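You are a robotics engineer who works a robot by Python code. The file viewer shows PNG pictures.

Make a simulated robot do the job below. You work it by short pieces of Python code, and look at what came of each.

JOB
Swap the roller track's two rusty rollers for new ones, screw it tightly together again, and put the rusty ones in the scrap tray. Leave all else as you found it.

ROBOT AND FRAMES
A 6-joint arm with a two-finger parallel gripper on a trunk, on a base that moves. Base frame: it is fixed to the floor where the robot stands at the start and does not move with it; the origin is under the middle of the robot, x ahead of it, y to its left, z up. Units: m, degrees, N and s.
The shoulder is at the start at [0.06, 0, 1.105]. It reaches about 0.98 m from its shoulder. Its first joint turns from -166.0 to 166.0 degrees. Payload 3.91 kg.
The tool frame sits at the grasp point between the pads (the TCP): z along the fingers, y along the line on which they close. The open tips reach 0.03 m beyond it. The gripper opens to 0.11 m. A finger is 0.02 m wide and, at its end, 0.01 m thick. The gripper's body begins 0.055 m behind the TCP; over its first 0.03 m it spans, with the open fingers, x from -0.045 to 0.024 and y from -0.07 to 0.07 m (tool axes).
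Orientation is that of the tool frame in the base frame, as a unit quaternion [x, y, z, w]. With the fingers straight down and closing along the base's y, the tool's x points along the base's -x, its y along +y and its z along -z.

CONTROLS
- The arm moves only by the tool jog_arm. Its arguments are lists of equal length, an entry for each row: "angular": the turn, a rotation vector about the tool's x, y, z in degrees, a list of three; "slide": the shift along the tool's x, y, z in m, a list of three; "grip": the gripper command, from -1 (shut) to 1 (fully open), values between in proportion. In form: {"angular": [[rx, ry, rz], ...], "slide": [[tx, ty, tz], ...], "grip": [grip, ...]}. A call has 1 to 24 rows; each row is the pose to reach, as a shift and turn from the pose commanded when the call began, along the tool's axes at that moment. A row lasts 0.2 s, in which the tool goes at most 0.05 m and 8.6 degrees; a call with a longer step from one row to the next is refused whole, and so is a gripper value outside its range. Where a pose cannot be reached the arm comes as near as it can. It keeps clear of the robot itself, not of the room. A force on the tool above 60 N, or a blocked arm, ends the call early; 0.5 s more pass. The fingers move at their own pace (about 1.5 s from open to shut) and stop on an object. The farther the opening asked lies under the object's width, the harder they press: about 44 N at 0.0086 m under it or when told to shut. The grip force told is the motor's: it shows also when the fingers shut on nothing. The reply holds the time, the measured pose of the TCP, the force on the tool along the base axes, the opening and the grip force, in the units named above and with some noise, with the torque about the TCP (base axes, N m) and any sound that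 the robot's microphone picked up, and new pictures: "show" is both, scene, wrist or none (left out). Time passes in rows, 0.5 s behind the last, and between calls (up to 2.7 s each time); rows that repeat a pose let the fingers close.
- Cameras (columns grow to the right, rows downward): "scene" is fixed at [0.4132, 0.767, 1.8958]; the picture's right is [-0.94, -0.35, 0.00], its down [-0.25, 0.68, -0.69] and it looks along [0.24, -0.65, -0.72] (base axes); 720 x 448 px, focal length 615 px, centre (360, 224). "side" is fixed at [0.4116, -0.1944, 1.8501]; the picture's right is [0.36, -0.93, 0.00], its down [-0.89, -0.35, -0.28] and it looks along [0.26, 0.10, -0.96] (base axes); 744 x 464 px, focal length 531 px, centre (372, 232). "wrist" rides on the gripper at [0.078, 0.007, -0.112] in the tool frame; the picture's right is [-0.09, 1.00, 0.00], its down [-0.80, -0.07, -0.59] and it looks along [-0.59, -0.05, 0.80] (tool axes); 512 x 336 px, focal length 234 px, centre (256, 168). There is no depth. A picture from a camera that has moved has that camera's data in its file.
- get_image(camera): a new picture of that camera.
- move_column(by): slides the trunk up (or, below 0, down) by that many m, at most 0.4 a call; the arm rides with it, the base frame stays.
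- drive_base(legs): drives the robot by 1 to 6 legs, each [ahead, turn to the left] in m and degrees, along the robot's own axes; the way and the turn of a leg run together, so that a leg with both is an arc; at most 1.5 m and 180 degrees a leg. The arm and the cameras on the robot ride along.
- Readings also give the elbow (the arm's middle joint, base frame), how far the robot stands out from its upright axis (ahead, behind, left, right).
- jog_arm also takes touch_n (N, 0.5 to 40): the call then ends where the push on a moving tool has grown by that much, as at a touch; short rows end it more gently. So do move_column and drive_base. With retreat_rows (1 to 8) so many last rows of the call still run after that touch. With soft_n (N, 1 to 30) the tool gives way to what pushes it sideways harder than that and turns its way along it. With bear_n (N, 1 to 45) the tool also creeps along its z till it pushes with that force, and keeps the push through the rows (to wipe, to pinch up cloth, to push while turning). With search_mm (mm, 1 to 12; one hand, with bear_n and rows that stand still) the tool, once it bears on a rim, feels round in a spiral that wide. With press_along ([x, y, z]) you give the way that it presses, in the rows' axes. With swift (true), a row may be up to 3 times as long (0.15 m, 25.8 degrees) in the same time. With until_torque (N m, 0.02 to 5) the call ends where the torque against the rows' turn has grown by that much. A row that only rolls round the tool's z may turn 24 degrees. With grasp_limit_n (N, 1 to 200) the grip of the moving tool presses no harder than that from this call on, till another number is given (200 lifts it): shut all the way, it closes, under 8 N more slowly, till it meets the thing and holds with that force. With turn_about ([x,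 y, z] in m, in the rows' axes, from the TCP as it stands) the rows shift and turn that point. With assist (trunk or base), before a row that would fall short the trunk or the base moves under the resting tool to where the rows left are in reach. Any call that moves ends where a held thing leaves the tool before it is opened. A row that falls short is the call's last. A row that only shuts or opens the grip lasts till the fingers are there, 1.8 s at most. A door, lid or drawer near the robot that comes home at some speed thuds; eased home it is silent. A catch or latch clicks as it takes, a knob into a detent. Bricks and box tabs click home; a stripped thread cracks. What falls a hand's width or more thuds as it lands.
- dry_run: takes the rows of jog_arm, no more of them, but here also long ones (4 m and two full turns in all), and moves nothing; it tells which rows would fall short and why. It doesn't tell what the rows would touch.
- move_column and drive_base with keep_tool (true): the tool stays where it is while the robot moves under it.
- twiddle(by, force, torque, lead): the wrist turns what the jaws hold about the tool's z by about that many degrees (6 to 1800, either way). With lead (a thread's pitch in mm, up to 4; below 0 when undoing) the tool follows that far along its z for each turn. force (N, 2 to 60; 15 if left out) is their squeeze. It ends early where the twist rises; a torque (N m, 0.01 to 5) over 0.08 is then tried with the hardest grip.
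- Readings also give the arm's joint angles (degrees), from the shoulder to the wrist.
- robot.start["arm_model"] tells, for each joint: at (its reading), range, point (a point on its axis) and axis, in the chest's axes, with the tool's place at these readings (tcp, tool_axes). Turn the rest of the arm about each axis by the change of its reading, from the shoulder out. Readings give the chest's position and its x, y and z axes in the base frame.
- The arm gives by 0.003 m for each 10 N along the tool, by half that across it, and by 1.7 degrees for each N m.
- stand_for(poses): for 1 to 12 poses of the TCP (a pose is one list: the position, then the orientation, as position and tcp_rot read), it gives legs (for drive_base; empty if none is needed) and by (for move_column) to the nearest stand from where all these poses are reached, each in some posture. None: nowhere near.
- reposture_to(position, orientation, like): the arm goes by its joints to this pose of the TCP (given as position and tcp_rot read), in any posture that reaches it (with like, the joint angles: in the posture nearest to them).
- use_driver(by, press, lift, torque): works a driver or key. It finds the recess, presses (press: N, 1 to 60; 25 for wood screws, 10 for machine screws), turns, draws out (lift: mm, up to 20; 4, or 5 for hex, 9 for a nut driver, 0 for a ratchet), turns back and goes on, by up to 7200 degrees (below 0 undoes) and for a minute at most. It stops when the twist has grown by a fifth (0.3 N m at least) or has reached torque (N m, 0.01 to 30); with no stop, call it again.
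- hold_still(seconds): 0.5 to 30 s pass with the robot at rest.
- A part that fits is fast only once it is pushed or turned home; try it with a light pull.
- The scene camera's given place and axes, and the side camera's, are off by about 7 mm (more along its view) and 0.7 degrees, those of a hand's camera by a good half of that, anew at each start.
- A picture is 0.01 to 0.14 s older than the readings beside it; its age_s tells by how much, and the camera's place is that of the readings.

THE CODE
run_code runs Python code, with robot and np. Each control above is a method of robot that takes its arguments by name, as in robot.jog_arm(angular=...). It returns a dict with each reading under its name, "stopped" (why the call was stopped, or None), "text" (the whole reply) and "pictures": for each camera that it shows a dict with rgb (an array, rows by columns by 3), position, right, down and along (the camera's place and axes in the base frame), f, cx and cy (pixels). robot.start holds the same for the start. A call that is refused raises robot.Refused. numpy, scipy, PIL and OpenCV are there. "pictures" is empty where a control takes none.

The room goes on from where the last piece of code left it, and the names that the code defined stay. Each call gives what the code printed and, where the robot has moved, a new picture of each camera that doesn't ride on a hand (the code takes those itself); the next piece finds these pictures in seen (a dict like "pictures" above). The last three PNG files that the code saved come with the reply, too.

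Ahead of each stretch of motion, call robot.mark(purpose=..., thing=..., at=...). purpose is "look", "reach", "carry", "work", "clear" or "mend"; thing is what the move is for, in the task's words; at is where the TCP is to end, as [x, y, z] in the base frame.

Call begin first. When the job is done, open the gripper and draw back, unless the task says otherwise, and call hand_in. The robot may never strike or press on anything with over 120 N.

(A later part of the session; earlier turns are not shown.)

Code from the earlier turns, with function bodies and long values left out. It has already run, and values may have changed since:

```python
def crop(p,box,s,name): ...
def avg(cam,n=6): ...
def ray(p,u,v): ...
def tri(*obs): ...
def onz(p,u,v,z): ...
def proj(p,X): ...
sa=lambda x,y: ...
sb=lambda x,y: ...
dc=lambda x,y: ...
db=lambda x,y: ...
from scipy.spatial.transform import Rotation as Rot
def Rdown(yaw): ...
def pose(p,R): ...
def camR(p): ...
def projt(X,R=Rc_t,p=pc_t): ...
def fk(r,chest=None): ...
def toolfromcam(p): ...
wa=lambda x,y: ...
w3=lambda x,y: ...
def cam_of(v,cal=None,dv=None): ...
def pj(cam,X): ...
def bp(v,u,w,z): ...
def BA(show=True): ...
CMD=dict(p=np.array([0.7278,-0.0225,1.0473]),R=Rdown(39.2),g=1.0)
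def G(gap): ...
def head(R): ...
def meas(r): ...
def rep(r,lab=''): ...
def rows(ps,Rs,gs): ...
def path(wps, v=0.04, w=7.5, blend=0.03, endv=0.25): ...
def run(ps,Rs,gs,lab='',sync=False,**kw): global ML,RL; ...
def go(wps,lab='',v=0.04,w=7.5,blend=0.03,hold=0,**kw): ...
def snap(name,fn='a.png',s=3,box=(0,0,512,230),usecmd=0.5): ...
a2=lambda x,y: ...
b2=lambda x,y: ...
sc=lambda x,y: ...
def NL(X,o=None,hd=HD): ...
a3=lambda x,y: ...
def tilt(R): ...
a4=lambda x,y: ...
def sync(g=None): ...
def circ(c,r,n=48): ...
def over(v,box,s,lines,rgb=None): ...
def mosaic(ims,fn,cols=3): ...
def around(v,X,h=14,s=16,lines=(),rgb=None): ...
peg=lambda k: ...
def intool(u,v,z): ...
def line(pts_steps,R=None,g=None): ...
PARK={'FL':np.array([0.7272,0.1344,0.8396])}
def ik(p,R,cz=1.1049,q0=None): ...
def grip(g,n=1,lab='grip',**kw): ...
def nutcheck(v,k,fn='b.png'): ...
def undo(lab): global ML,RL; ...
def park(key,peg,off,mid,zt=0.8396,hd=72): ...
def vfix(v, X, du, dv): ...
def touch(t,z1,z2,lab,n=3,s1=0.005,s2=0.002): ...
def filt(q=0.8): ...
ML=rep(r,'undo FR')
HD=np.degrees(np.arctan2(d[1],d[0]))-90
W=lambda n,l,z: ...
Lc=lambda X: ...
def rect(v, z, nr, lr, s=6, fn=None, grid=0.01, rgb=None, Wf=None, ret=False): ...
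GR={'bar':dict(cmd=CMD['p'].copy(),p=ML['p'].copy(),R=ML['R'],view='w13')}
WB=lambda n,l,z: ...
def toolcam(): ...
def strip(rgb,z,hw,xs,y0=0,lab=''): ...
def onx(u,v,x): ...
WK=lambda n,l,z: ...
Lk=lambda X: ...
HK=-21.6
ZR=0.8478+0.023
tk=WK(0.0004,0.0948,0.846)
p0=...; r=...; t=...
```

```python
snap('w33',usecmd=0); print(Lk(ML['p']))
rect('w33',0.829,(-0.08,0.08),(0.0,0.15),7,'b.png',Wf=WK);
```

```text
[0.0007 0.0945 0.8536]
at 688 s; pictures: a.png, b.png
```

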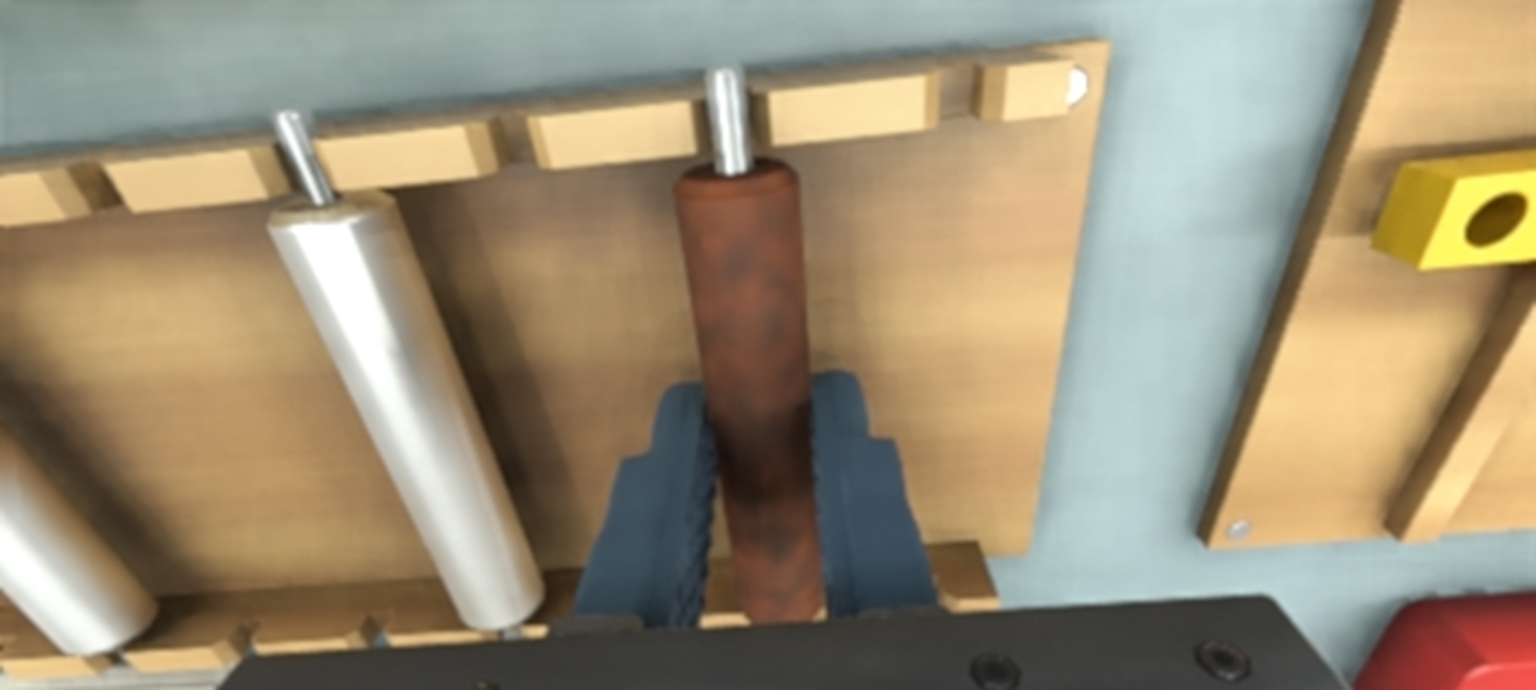

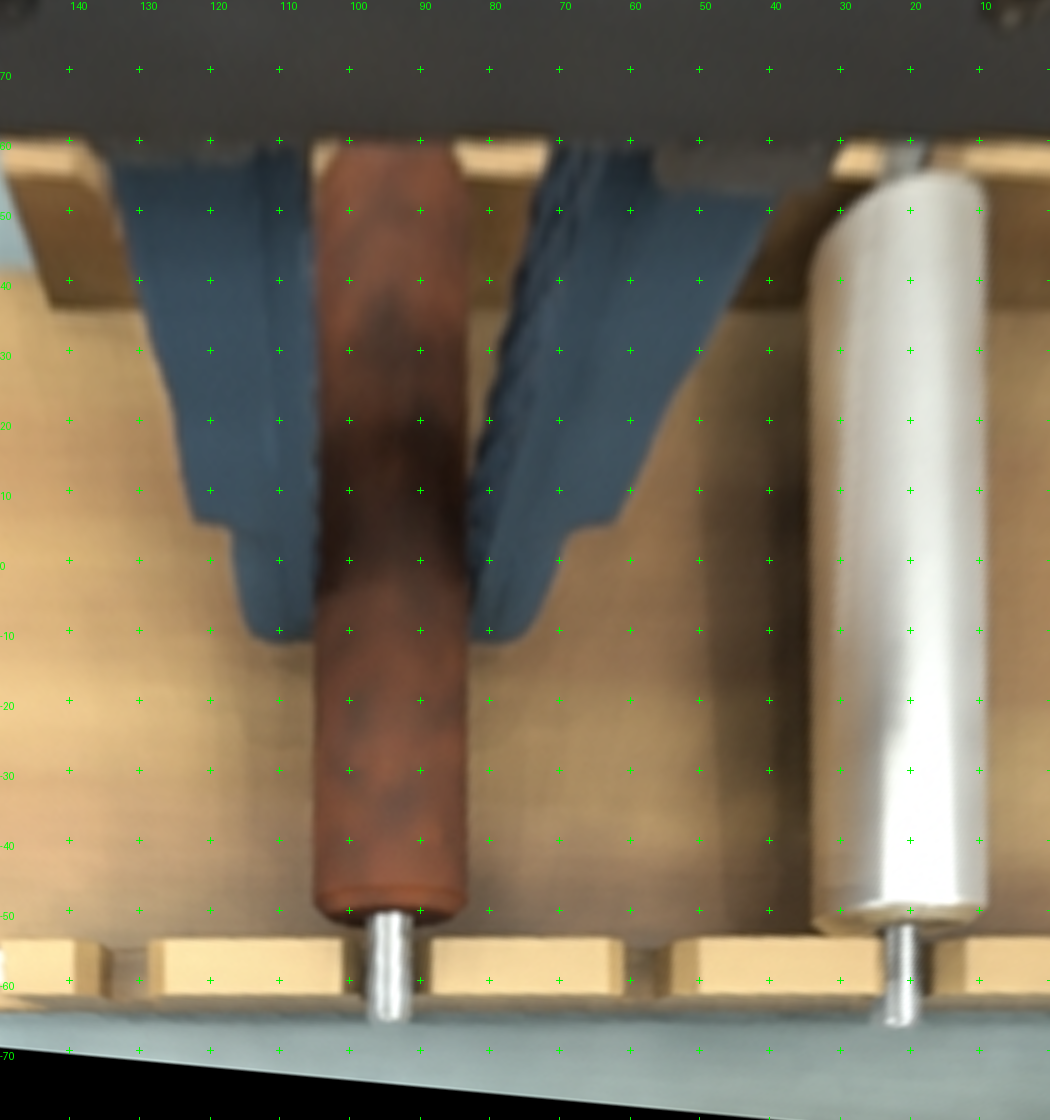

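```python
r=run(*line([([tk[0],tk[1],0.841],0.002)]),'rusty down',touch_n=5); CMD['p'][:2]=tk[:2]
PARK['r2']=dict(p=ML['p'].copy(),cmd=CMD['p'].copy(),R=ML['R'])
if ML['p'][2]<0.8485:
    robot.mark(purpose='clear',thing='left rusty roller',at=CMD['p'].tolist()); grip(G(0.030))
    snap('w33',fn='b.png',usecmd=0)
    zk=ML['p'][2]; t=WK(0.0004,0.019,zk)
    robot.mark(purpose='reach',thing='first new roller',at=t.tolist())
    p0=CMD['p'].copy()
    r=go([(p0+[0,0,0.035],None,None),(t+[0,0,0.036],None,None),(t+[0,0,0.022],None,None)],'over new A',v=0.03,blend=0.012); filt()
    snap('w34',usecmd=1); print(Lk(CMD['p']))
    rect('w34',zk-0.023,(-0.08,0.08),(-0.03,0.07),7,'c.png',Wf=WK);
```

```text
rusty down t 690.1 stop stopped in row 6: the force on the tool changed by as much as was asked; the commanded pose now lies on the row's line, as far along as the tool got | p [ 0.8299 -0.0839  0.8472] hd -21.62 | dev mm rd [ 0.8 -0.4  5.6] cam [1.  0.  7.4] fk [-0.6  0.2  6.2] rot [ 0.01 -0.07  0.18]
   F [-1.1, 0.3, 0.3] M [-0.04, -0.08, -0.01] gap 0.0202 gf 33.8 q [60.2, 48.2, 0.0, 99.2, 0.1, 32.6, 0.6] chest z 1.1045
   >> joints allow a turn about the tool's z of: [170.0, -170.0]
   >> stopped in row 6: the force on the tool changed by as much as was asked; the commanded pose now lies on the row's line, as far along as the tool got
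   (synced)
grip t 690.6 stop None | p [ 0.8287 -0.0843  0.8464] hd -21.61 | dev mm rd [-0.8 -0.9 -1. ] cam [-0.8 -0.8 -1.1] fk [-0.7  0.2 -0.4] rot [-0.04 -0.18  0.19]
   F [0.17, 0.09, 0.26] M [-0.01, 0.02, -0.03] gap 0.0297 gf 0.0 q [60.2, 48.2, 0.0, 99.3, 0.1, 32.4, 0.6] chest z 1.1045
   >> joints allow a turn about the tool's z of: [170.0, -170.0]
over new A t 692.2 stop None | p [ 0.8017 -0.1546  0.8677] hd -21.63 | dev mm rd [ 0.3 -0.6 -1.1] cam [ 0.6 -0.9 -0.6] fk [-0.5  0.1 -0.2] rot [ 0.04 -0.09  0.17]
   F [0.2, 0.0, -0.6] M [0.0, 0.01, -0.01] gap 0.0297 gf 0.1 q [68.0, 46.3, 0.0, 98.6, 0.1, 35.1, -7.2] chest z 1.1045
   >> joints allow a turn about the tool's z of: [180.0, -160.0]
[0.0006 0.0187 0.8678]
at 692 s; pictures: scene, side, b.png, a.png, c.png
```

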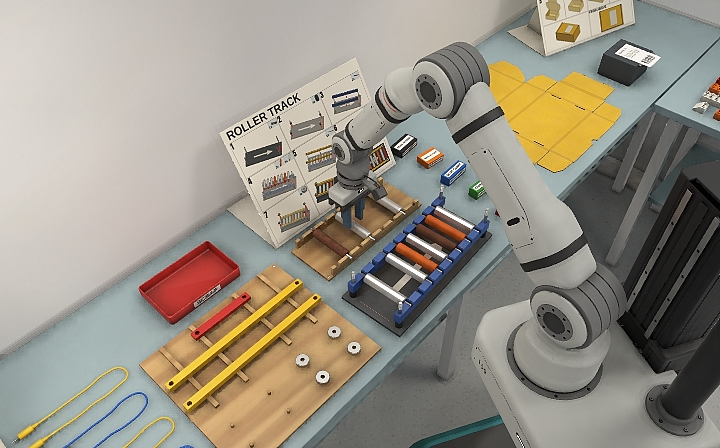

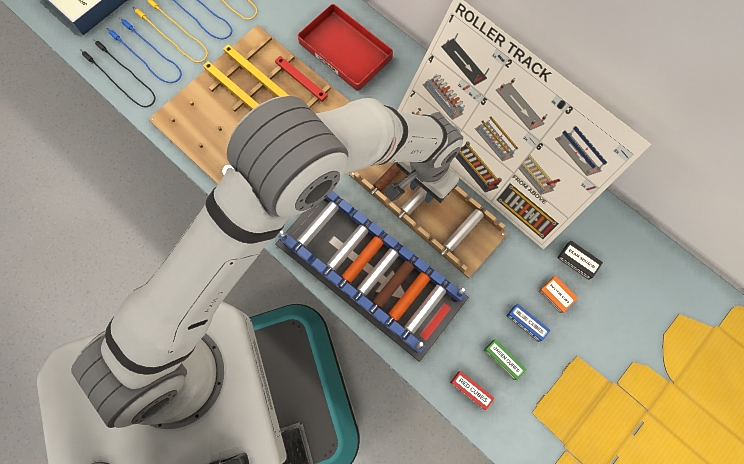

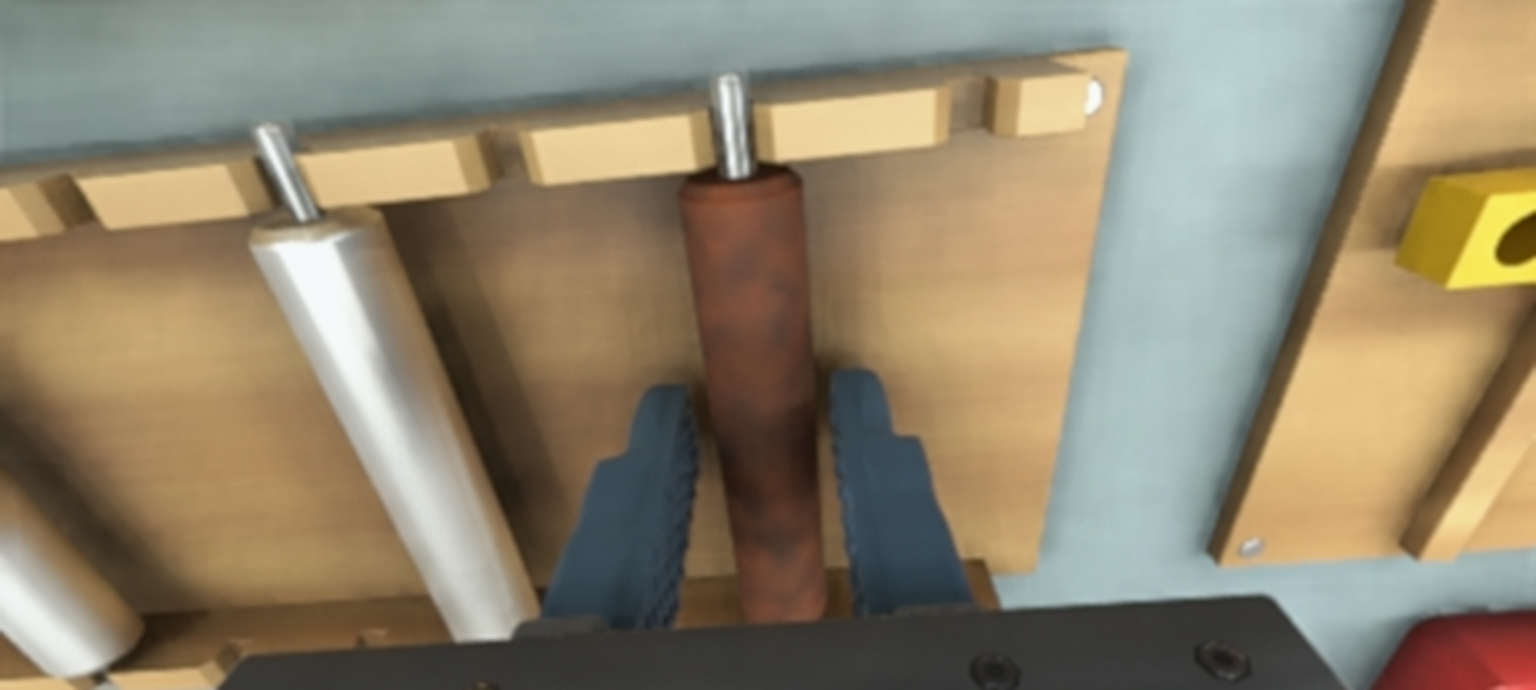

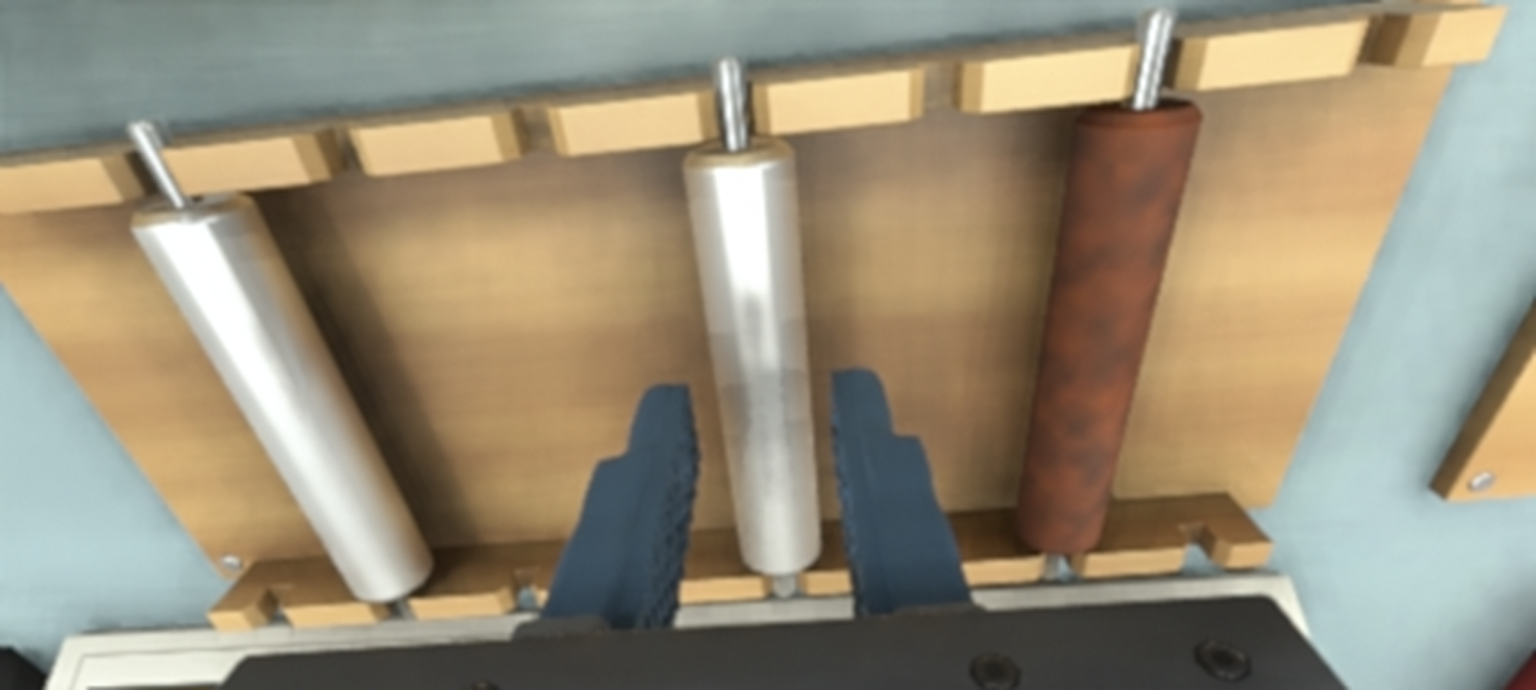

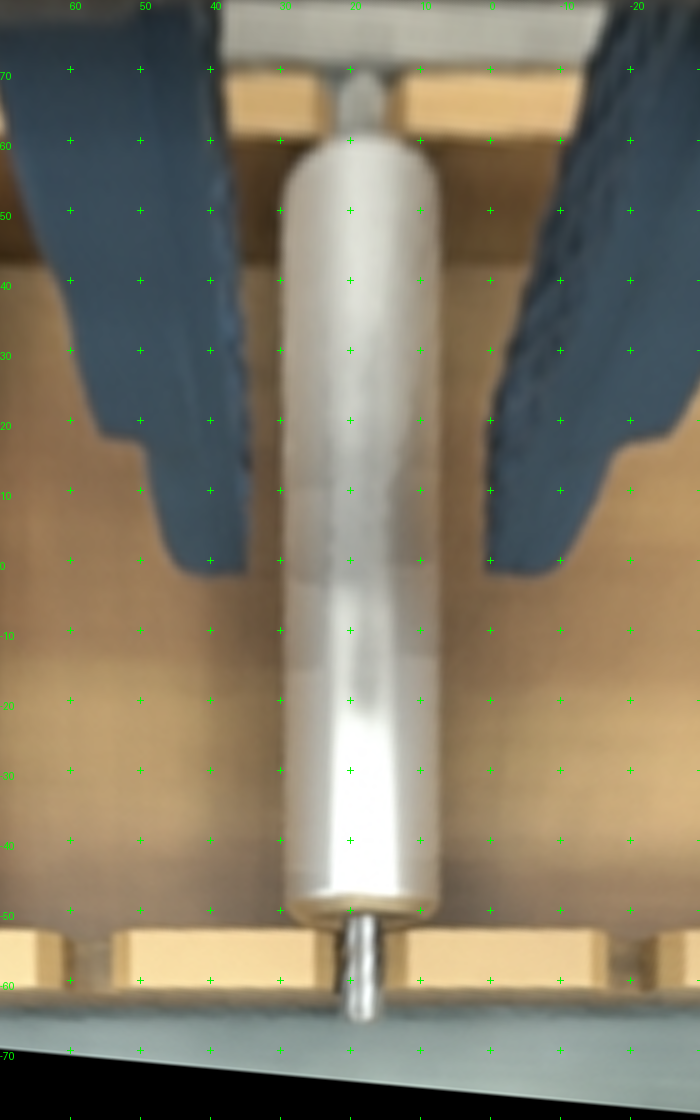

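```python
t=WK(0.0010,0.0188,0.8464)
r=go([(t,None,None)],'at new A',v=0.015); filt(0.4)
r=grip(-1,1,'grip roller',grasp_limit_n=35)
tt=W(0.0002,0.0954,ZR)
robot.mark(purpose='carry',thing='first new roller',at=tt.tolist())
p0=CMD['p'].copy()
r=go([(p0+[0,0,0.02],None,None),(p0+[-0.012,0.008,0.065],None,None),(tt+[0.015,-0.012,0.052],Rdown(HD-0.15),None),(tt+[0,0,0.04],None,None),(tt+[0,0,0.022],None,None)],'over seat 2',v=0.028,blend=0.012); filt()
snap('w35',usecmd=1); print(Lc(CMD['p']))
mosaic([rect(v,0.853,(-0.075,0.065),(0.05,0.14),7) for v in('w35','w31')],'b.png')
```

```text
at new A t 693.4 stop None | p [ 0.8021 -0.155   0.8477] hd -21.62 | dev mm rd [ 0.4 -0.7  1.6] cam [ 0.4 -0.6  1.2] fk [-0.7  0.3  1. ] rot [ 0.   -0.08  0.18]
   F [0.8, -0.3, 0.7] M [-0.03, -0.03, -0.01] gap 0.0297 gf 0.0 q [68.0, 48.6, 0.0, 98.2, 0.1, 33.2, -7.2] chest z 1.1045
   >> joints allow a turn about the tool's z of: [180.0, -160.0]
grip roller t 694.3 stop None | p [ 0.8023 -0.155   0.8474] hd -21.62 | dev mm rd [ 0.5 -0.4  0.7] cam [ 0.5 -0.3  0.3] fk [-0.4  0.4 -0.4] rot [ 0.   -0.07  0.18]
   F [-0.25, -0.29, 0.0] M [-0.02, -0.06, 0.0] gap 0.0207 gf 33.6 q [68.0, 48.7, 0.0, 98.1, 0.1, 33.2, -7.2] chest z 1.1045
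   >> joints allow a turn about the tool's z of: [180.0, -160.0]
over seat 2 t 697.1 stop None | p [ 0.6495 -0.0228  0.8922] hd -18.07 | dev mm rd [ 0.3  0.  -0.6] cam [ 0.5  0.5 -0.9] fk [ 0.1  0.7 -0.4] rot [-0.02  0.32 -0.05]
   F [-1.0, 1.0, -1.3] M [0.02, 0.01, 0.02] gap 0.0206 gf 33.5 q [61.2, 28.1, 0.0, 134.9, -0.5, 17.3, -3.4] chest z 1.1045
   >> joints allow a turn about the tool's z of: [170.0, -170.0]
[0.0003 0.0957 0.8923]
at 697 s; pictures: scene, side, a.png, b.png
```

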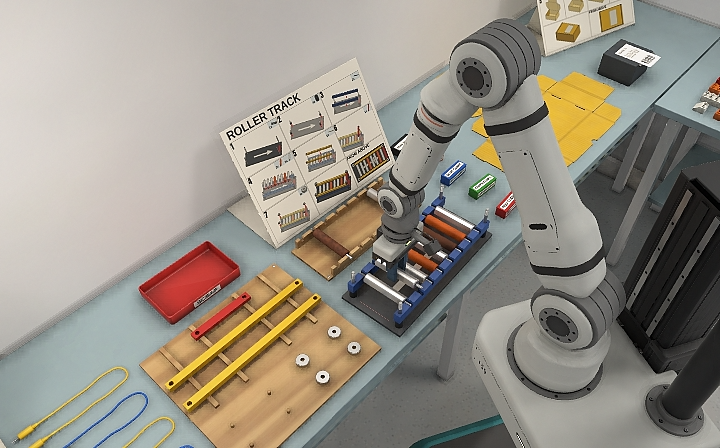

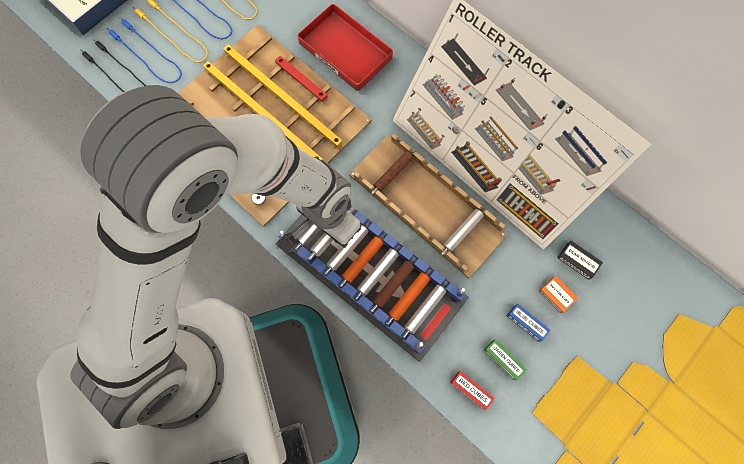

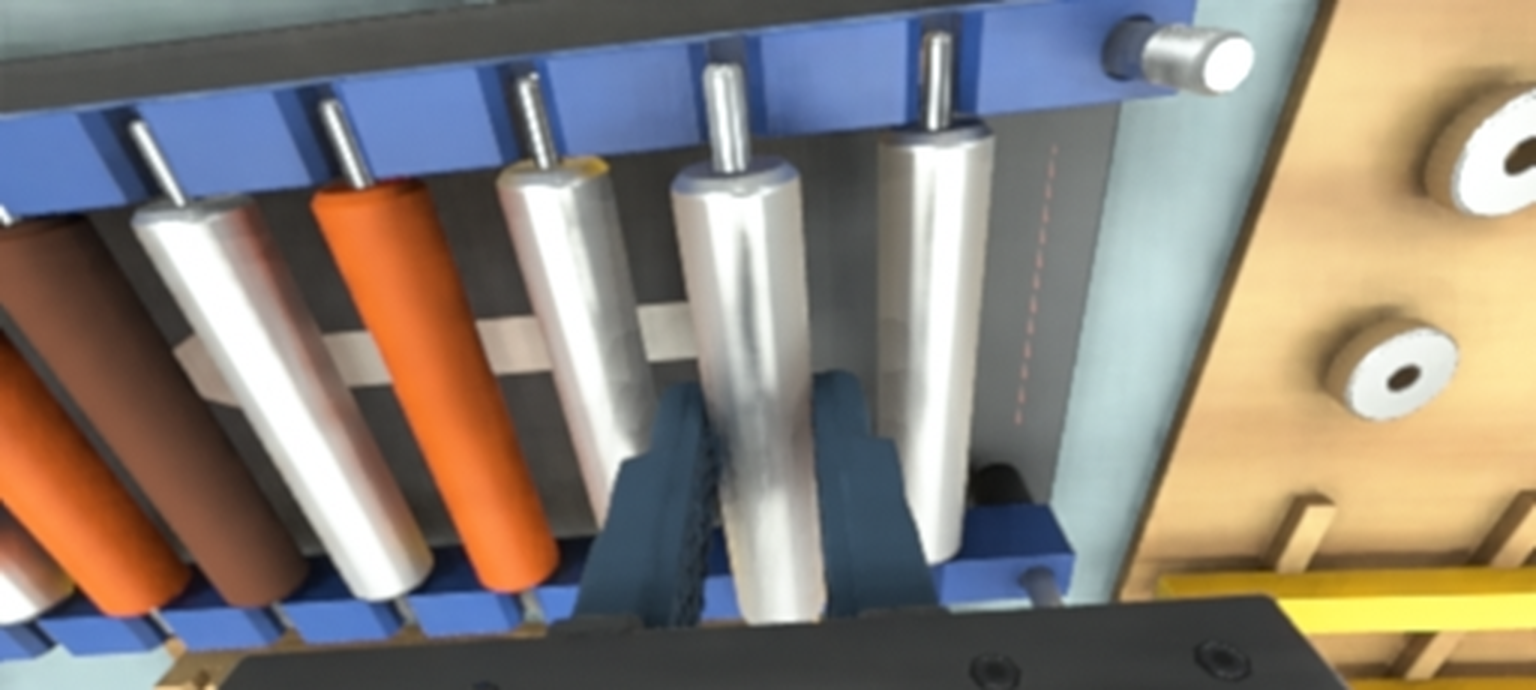

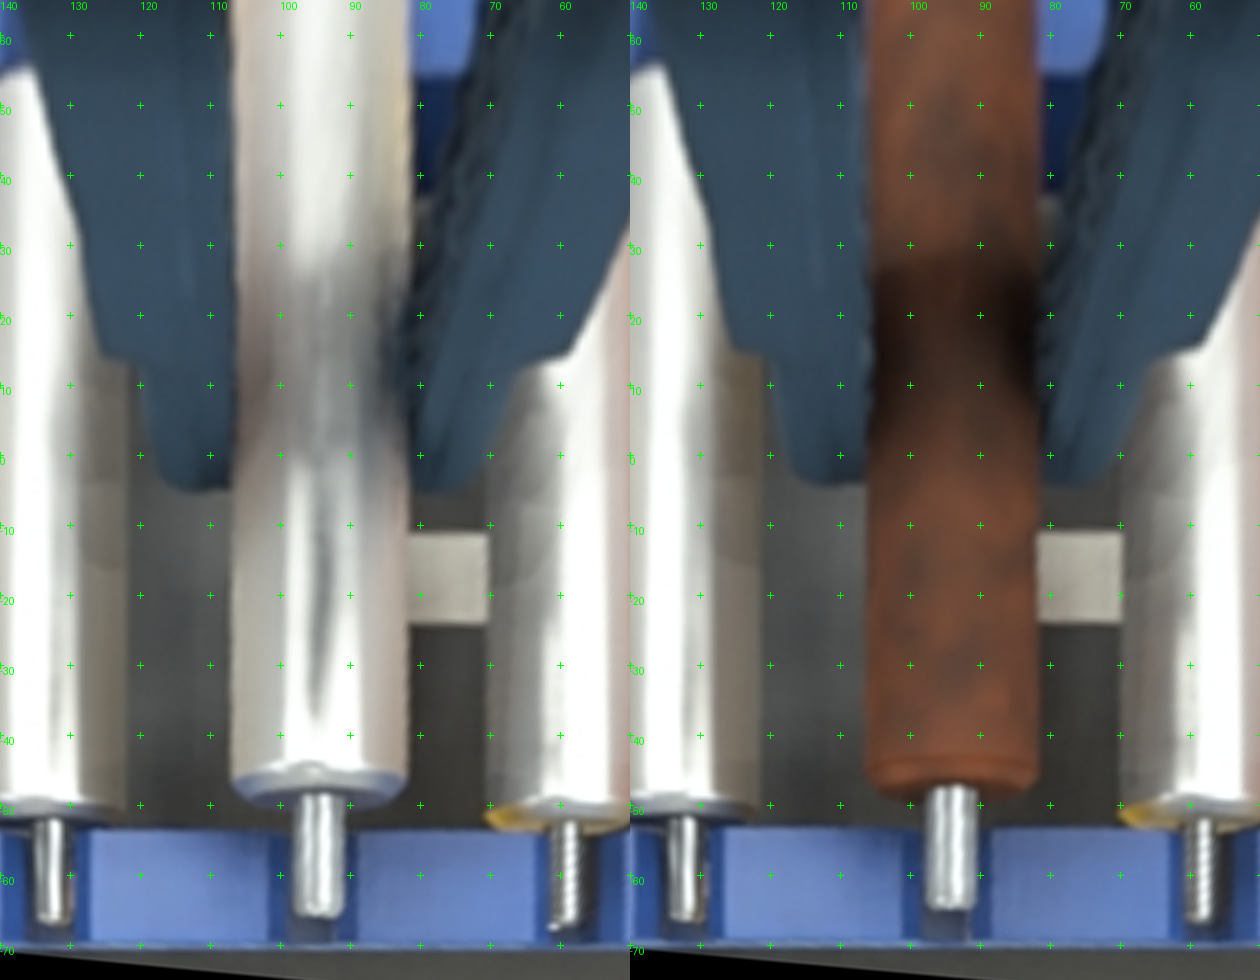

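```python
tt=W(0.0009,0.0959,ZR); CMD_R=Rdown(HD)
r=run(*line([([tt[0],tt[1],0.879],0.005),([tt[0],tt[1],0.866],0.002)],R=CMD_R),'new A down',touch_n=5); CMD['p'][:2]=tt[:2]
if ML['p'][2]<0.8735:
    robot.mark(purpose='clear',thing='first new roller',at=CMD['p'].tolist()); grip(G(0.028))
    snap('w36',fn='b.png',usecmd=0)
    t=W(0.0003,-0.0566,ZR)
    robot.mark(purpose='reach',thing='right rusty roller',at=t.tolist())
    p0=CMD['p'].copy()
    r=go([(p0+[0,0,0.04],None,None),(t+[0,0,0.042],Rdown(HD-0.15),None),(t+[0,0,0.024],None,None)],'over roller 6',v=0.03,blend=0.012); filt()
    snap('w37',usecmd=1); print(Lc(CMD['p']))
    rect('w37',0.8478,(-0.08,0.08),(-0.11,0.0),7,'c.png');
else: snap('w36',usecmd=0)
```

```text
new A down t 699.6 stop stopped in row 10: the force on the tool changed by as much as was asked; the commanded pose now lies on the row's line, as far along as the tool got | p [ 0.6499 -0.023   0.8706] hd -17.98 | dev mm rd [-0.4 -0.4  4.6] cam [ 0.5 -0.2  4. ] fk [-0.2  0.2  4.9] rot [-0.15  0.03 -0.11]
   F [0.5, -0.8, 1.4] M [0.03, -0.04, -0.01] gap 0.0206 gf 34.3 q [61.2, 31.5, 0.0, 134.8, -0.6, 13.7, -3.4] chest z 1.1045
   >> joints allow a turn about the tool's z of: [180.0, -170.0]
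   >> stopped in row 10: the force on the tool changed by as much as was asked; the commanded pose now lies on the row's line, as far along as the tool got
   (synced)
grip t 700.2 stop None | p [ 0.6486 -0.0239  0.8707] hd -17.55 | dev mm rd [-1.5 -0.9 -0.2] cam [-1.7 -1.9  0.7] fk [-1.2 -0.6  0.1] rot [-0.09  0.03  0.32]
   F [0.33, -0.08, 0.07] M [0.03, 0.0, 0.0] gap 0.0274 gf 0.0 q [61.4, 31.5, 0.0, 134.9, -0.5, 13.6, -4.0] chest z 1.1045
   >> joints allow a turn about the tool's z of: [180.0, -170.0]
over roller 6 t 702.4 stop None | p [ 0.6017 -0.1679  0.8945] hd -18.04 | dev mm rd [-1.3 -0.4 -0.3] cam [ 0.  -0.2 -0.5] fk [-1.3  0.3 -0.2] rot [ 0.18 -0.07 -0.03]
   F [0.1, 0.3, 0.1] M [0.01, 0.03, 0.01] gap 0.0274 gf 0.1 q [83.5, 30.5, 0.0, 128.2, 0.5, 21.4, -26.6] chest z 1.1045
   >> joints allow a turn about the tool's z of: [200.0, -140.0]
[-0.0005 -0.0569  0.8945]
at 702 s; pictures: scene, side, b.png, a.png, c.png
```

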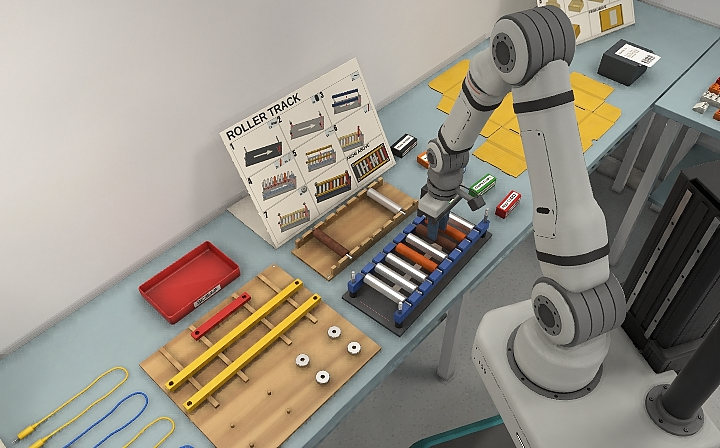

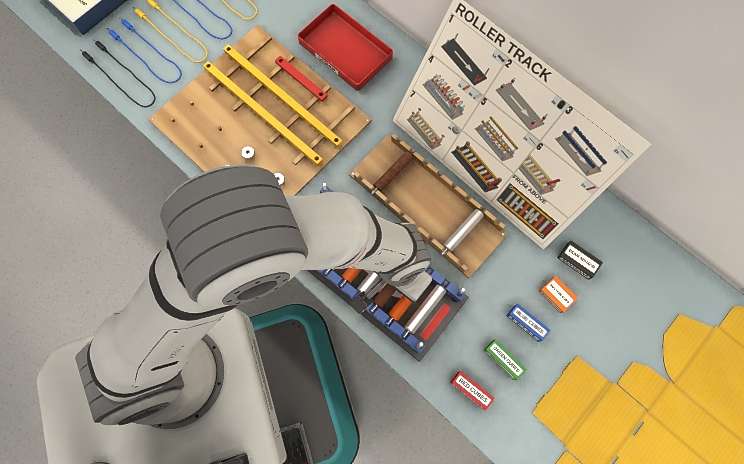

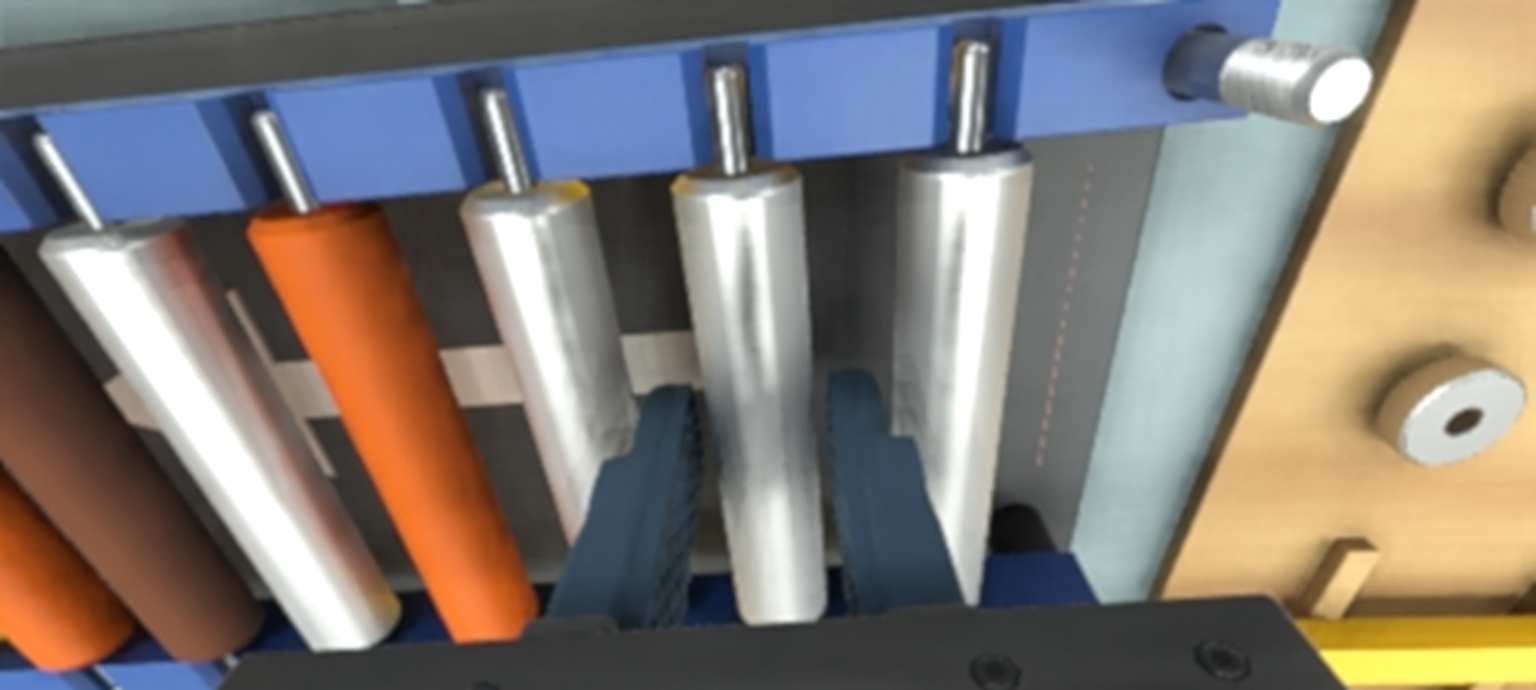

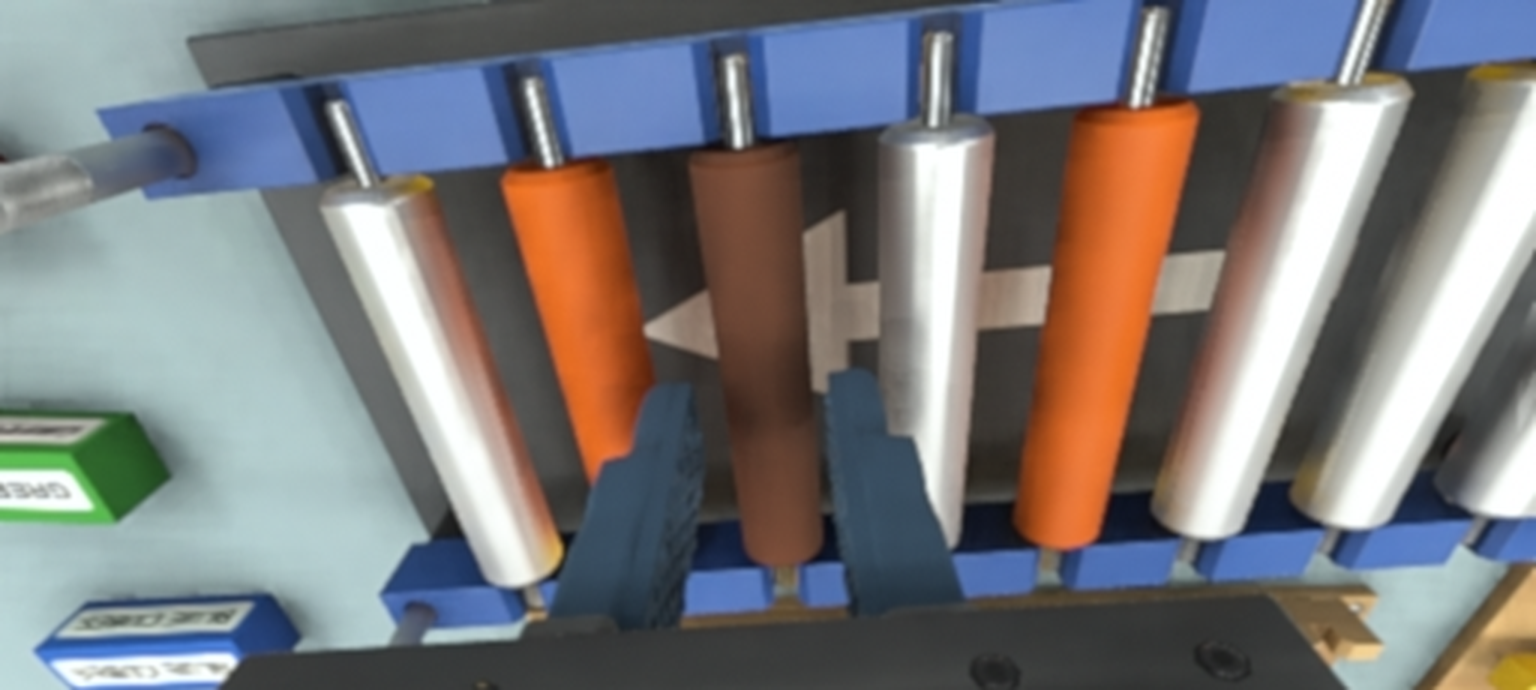

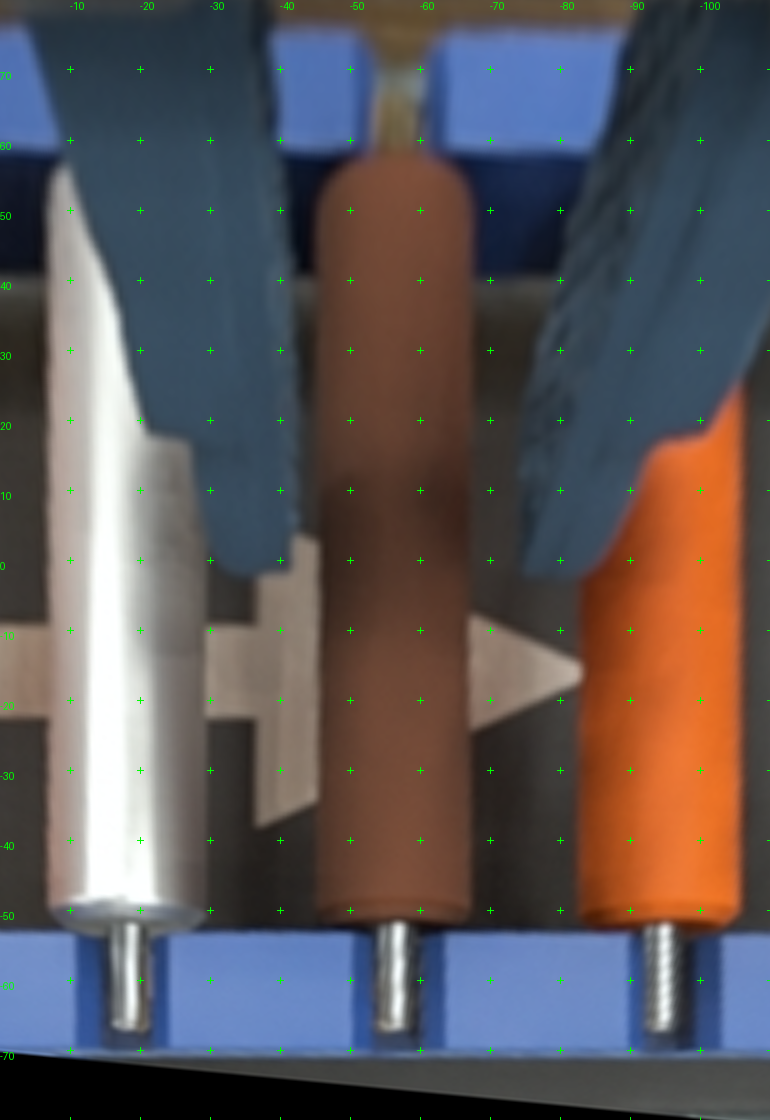

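```python
t=W(0.0,-0.0565,ZR)
r=run(*line([(t,0.005)],R=Rdown(HD-0.05)),'at roller 6',touch_n=6); filt(0.4)
if not r['stopped']:
    r=grip(-1,1,'grip roller',grasp_limit_n=35)
    tk=WK(0.0004,0.0188,0.8465)
    robot.mark(purpose='carry',thing='right rusty roller',at=tk.tolist())
    p0=CMD['p'].copy()
    r=run(*line([(p0+[0,0,0.022],0.005)]),'lift roller',touch_n=8); filt(0.3)
    snap('w38',fn=None,usecmd=1); print(Lc(CMD['p']))
    if not r['stopped']:
        p0=CMD['p'].copy()
        r=go([(p0+[0.01,0,0.025],None,None),(tk+[-0.03,0.0,0.065],Rdown(HK-0.15),None),(tk+[0,0,0.022],None,None)],'over rack',v=0.035,blend=0.02); filt()
        snap('w39',usecmd=1); print(Lk(CMD['p']))
        rect('w39',0.829,(-0.08,0.08),(-0.11,0.06),7,'b.png',Wf=WK);
```

```text
at roller 6 t 703.8 stop None | p [ 0.6023 -0.1679  0.8717] hd -17.97 | dev mm rd [ 0.1 -0.6  0.3] cam [-0.3 -0.4  2. ] fk [-0.3  0.1  1. ] rot [ 0.12 -0.14 -0.06]
   F [-0.3, -0.3, -0.4] M [0.0, 0.01, 0.02] gap 0.0274 gf 0.0 q [83.4, 33.8, 0.0, 128.0, 0.4, 18.2, -26.6] chest z 1.1045
   >> joints allow a turn about the tool's z of: [200.0, -140.0]
grip roller t 704.6 stop None | p [ 0.6027 -0.1681  0.8716] hd -18.01 | dev mm rd [ 0.3 -0.4 -0.5] cam [-0.1 -0.2  1.2] fk [ 0.6 -0.3  0.7] rot [ 0.1  -0.17 -0.09]
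   F [0.47, -0.09, 0.17] M [-0.02, -0.02, 0.03] gap 0.0206 gf 31.8 q [83.4, 33.8, 0.0, 127.9, 0.5, 18.2, -26.6] chest z 1.1045
   >> joints allow a turn about the tool's z of: [200.0, -140.0]
lift roller t 706.1 stop None | p [ 0.6027 -0.1682  0.8934] hd -18.02 | dev mm rd [-0.1 -0.1 -0.3] cam [ 1.9 -1.9  0.4] fk [0.1 0.1 0.1] rot [ 0.07 -0.14 -0.1 ]
   F [-0.3, 0.3, -0.9] M [0.03, 0.0, -0.03] gap 0.0206 gf 32.0 q [83.4, 30.7, 0.0, 128.1, 0.4, 21.2, -26.5] chest z 1.1045
   >> joints allow a turn about the tool's z of: [200.0, -140.0]
[ 0.0002 -0.0568  0.8934]
over rack t 708.5 stop None | p [ 0.8026 -0.1543  0.8684] hd -21.33 | dev mm rd [ 0.2  0.1 -0.1] cam [ 2.3 -0.1  0.3] fk [ 1.5  0.3 -0.2] rot [0.12 0.12 0.42]
   F [1.1, 0.3, -0.1] M [0.02, -0.01, -0.03] gap 0.0206 gf 31.5 q [67.9, 46.5, 0.0, 98.1, 0.1, 35.6, -7.4] chest z 1.1045
   >> joints allow a turn about the tool's z of: [180.0, -160.0]
[0.0011 0.0192 0.8685]
at 708 s; pictures: scene, side, a.png, b.png
```

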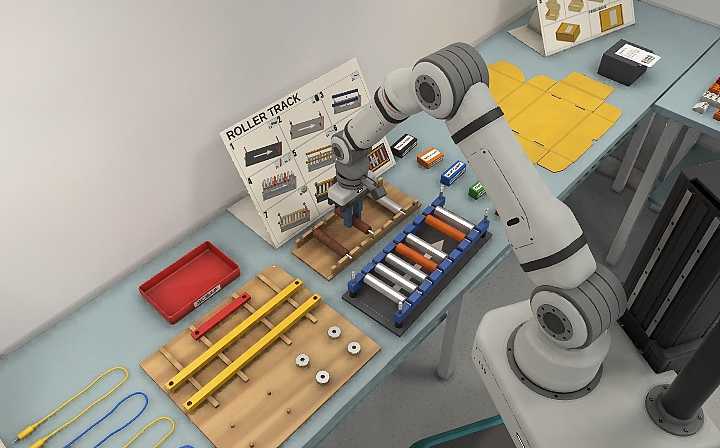

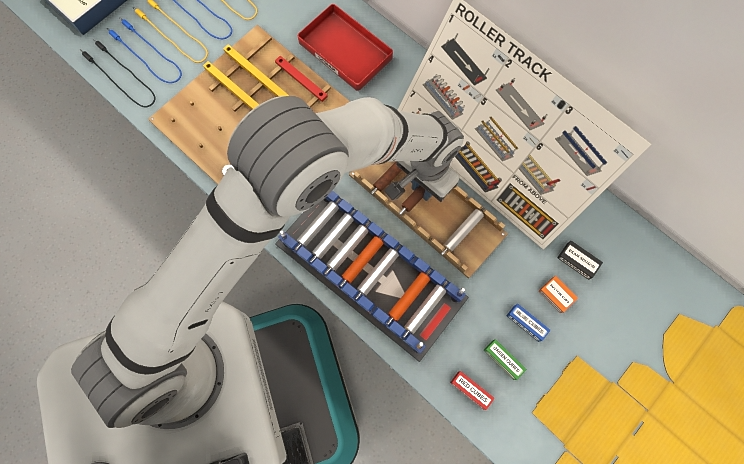

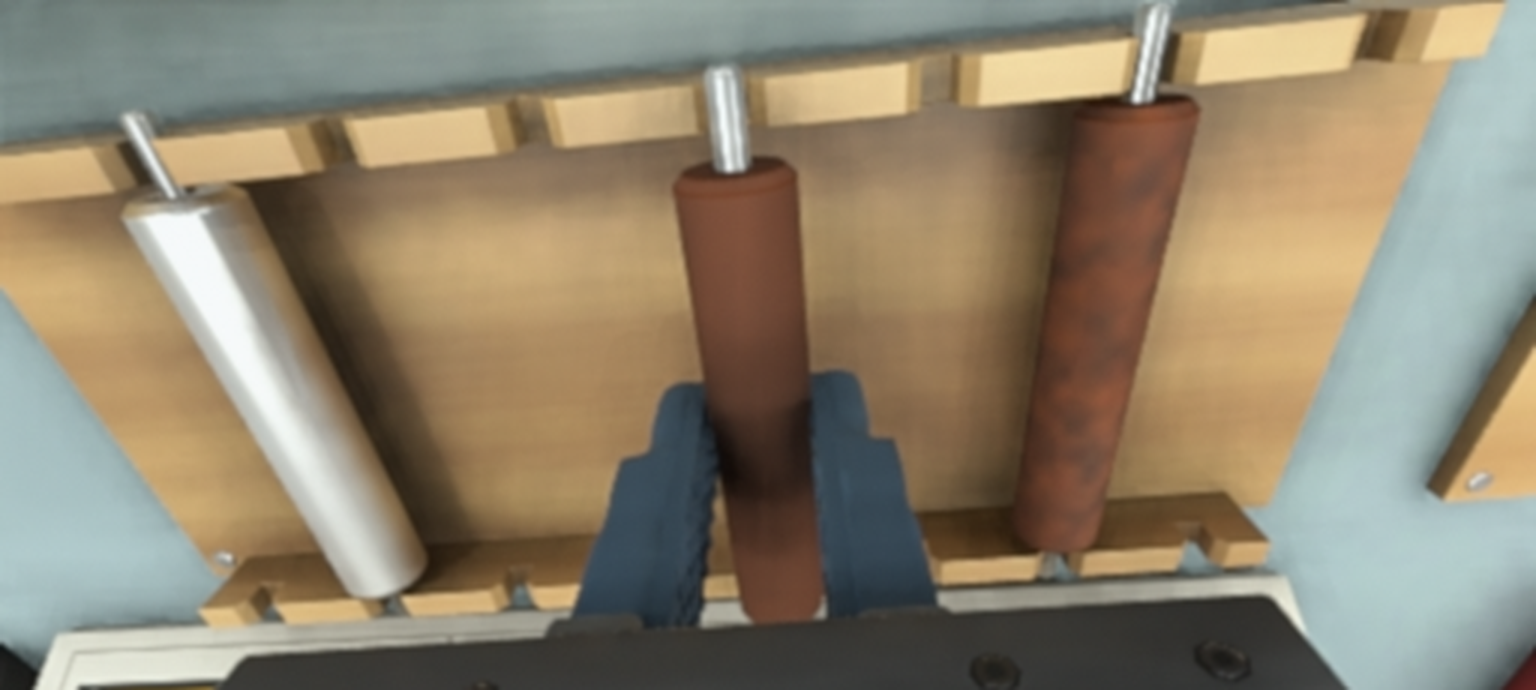

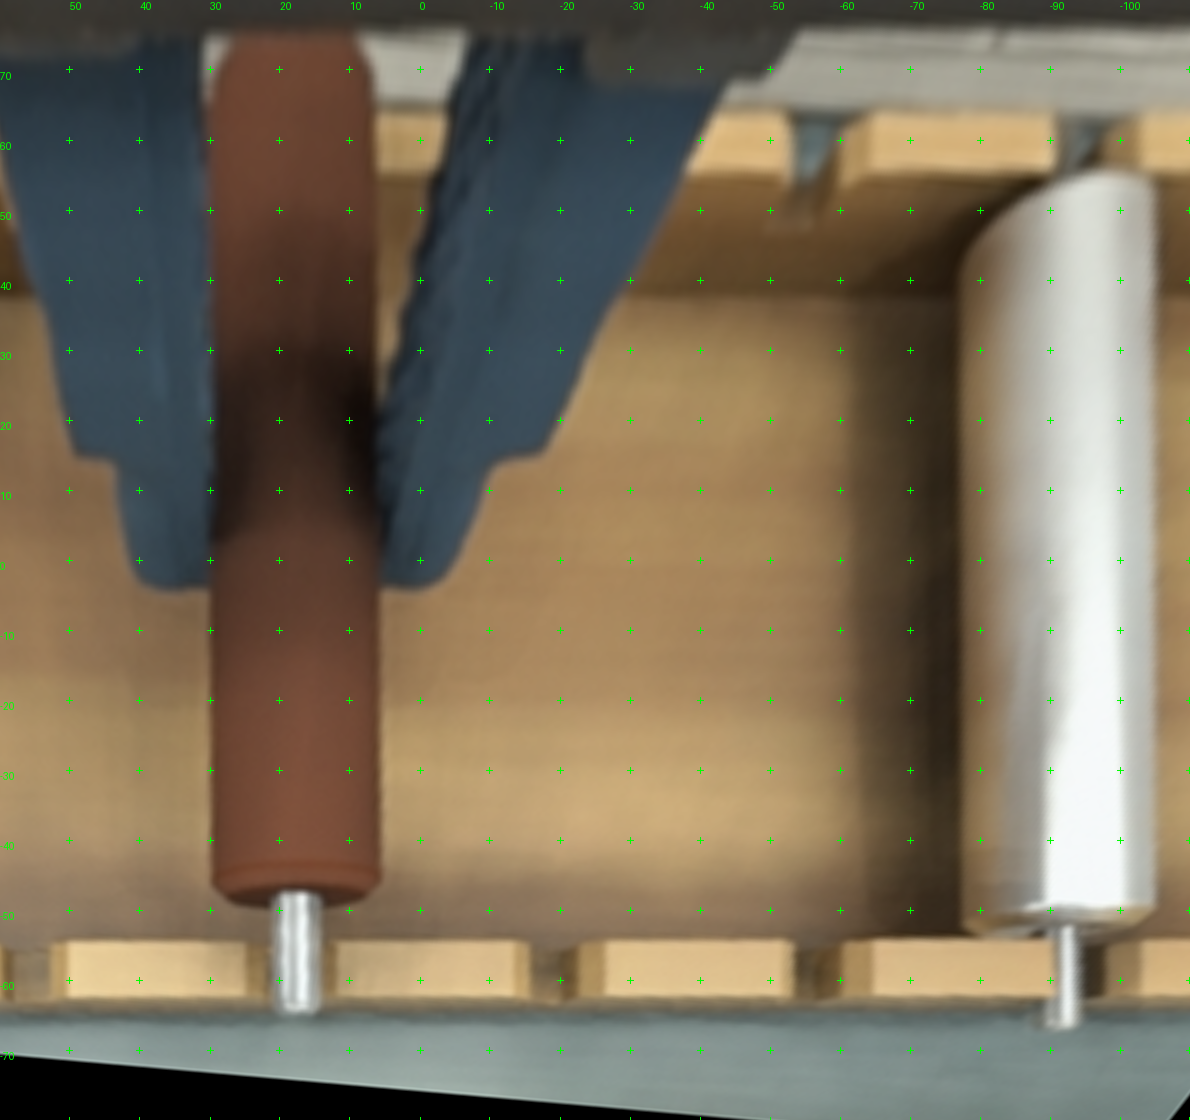

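```python
tk=WK(0.0004,0.0189,0.846)
r=run(*line([([tk[0],tk[1],0.854],0.005),([tk[0],tk[1],0.841],0.002)],R=Rdown(HK-0.4)),'rusty down',touch_n=5); CMD['p'][:2]=tk[:2]
PARK['r6']=dict(p=ML['p'].copy(),cmd=CMD['p'].copy(),R=ML['R'])
if ML['p'][2]<0.8495:
    robot.mark(purpose='clear',thing='right rusty roller',at=CMD['p'].tolist()); grip(G(0.030))
    t=WK(0.0008,-0.0952,0.8465)
    robot.mark(purpose='reach',thing='second new roller',at=t.tolist())
    p0=CMD['p'].copy()
    r=go([(p0+[0,0,0.035],None,None),(t+[0,0,0.036],Rdown(HK-0.2),None),(t+[0,0,0.022],None,None)],'over new B',v=0.03,blend=0.012); filt()
    snap('w40',usecmd=1); print(Lk(CMD['p']))
    rect('w40',0.8234,(-0.08,0.08),(-0.145,-0.045),7,'c.png',Wf=WK);
```

```text
rusty down t 710.9 stop stopped in row 10: the force on the tool changed by as much as was asked; the commanded pose now lies on the row's line, as far along as the tool got | p [ 0.801  -0.1541  0.8481] hd -21.87 | dev mm rd [-0.8  0.2  7.5] cam [-0.4  0.3  6.7] fk [-0.6  0.2  6.9] rot [ 0.05 -0.08  0.13]
   F [-0.8, 0.1, 1.9] M [-0.06, -0.06, 0.0] gap 0.0206 gf 32.4 q [68.0, 48.5, 0.0, 98.3, 0.1, 33.2, -7.0] chest z 1.1045
   >> joints allow a turn about the tool's z of: [180.0, -160.0]
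   >> stopped in row 10: the force on the tool changed by as much as was asked; the commanded pose now lies on the row's line, as far along as the tool got
   (synced)
grip t 711.4 stop None | p [ 0.801  -0.1541  0.8479] hd -21.87 | dev mm rd [-0.8  0.3  0.1] cam [-0.4  0.3 -0.8] fk [-0.6  0.2 -0.2] rot [ 0.05 -0.08  0.13]
   F [0.08, -0.15, 0.75] M [0.0, 0.05, -0.04] gap 0.0297 gf 0.1 q [68.0, 48.5, 0.0, 98.3, 0.1, 33.2, -7.0] chest z 1.1045
   >> joints allow a turn about the tool's z of: [180.0, -160.0]
over new B t 713.5 stop None | p [ 0.7601 -0.2606  0.8683] hd -21.82 | dev mm rd [-0.4 -0.   0. ] cam [ 1.1 -0.2 -1.1] fk [0.5 0.2 0.1] rot [ 0.13 -0.02 -0.02]
   F [-0.4, 0.1, -0.1] M [0.0, -0.01, 0.0] gap 0.0297 gf 0.0 q [79.1, 48.8, 0.0, 92.8, 0.1, 38.4, -18.1] chest z 1.1045
   >> joints allow a turn about the tool's z of: [190.0, -150.0]
[ 0.0009 -0.0951  0.8684]
at 713 s; pictures: scene, side, a.png, c.png
```

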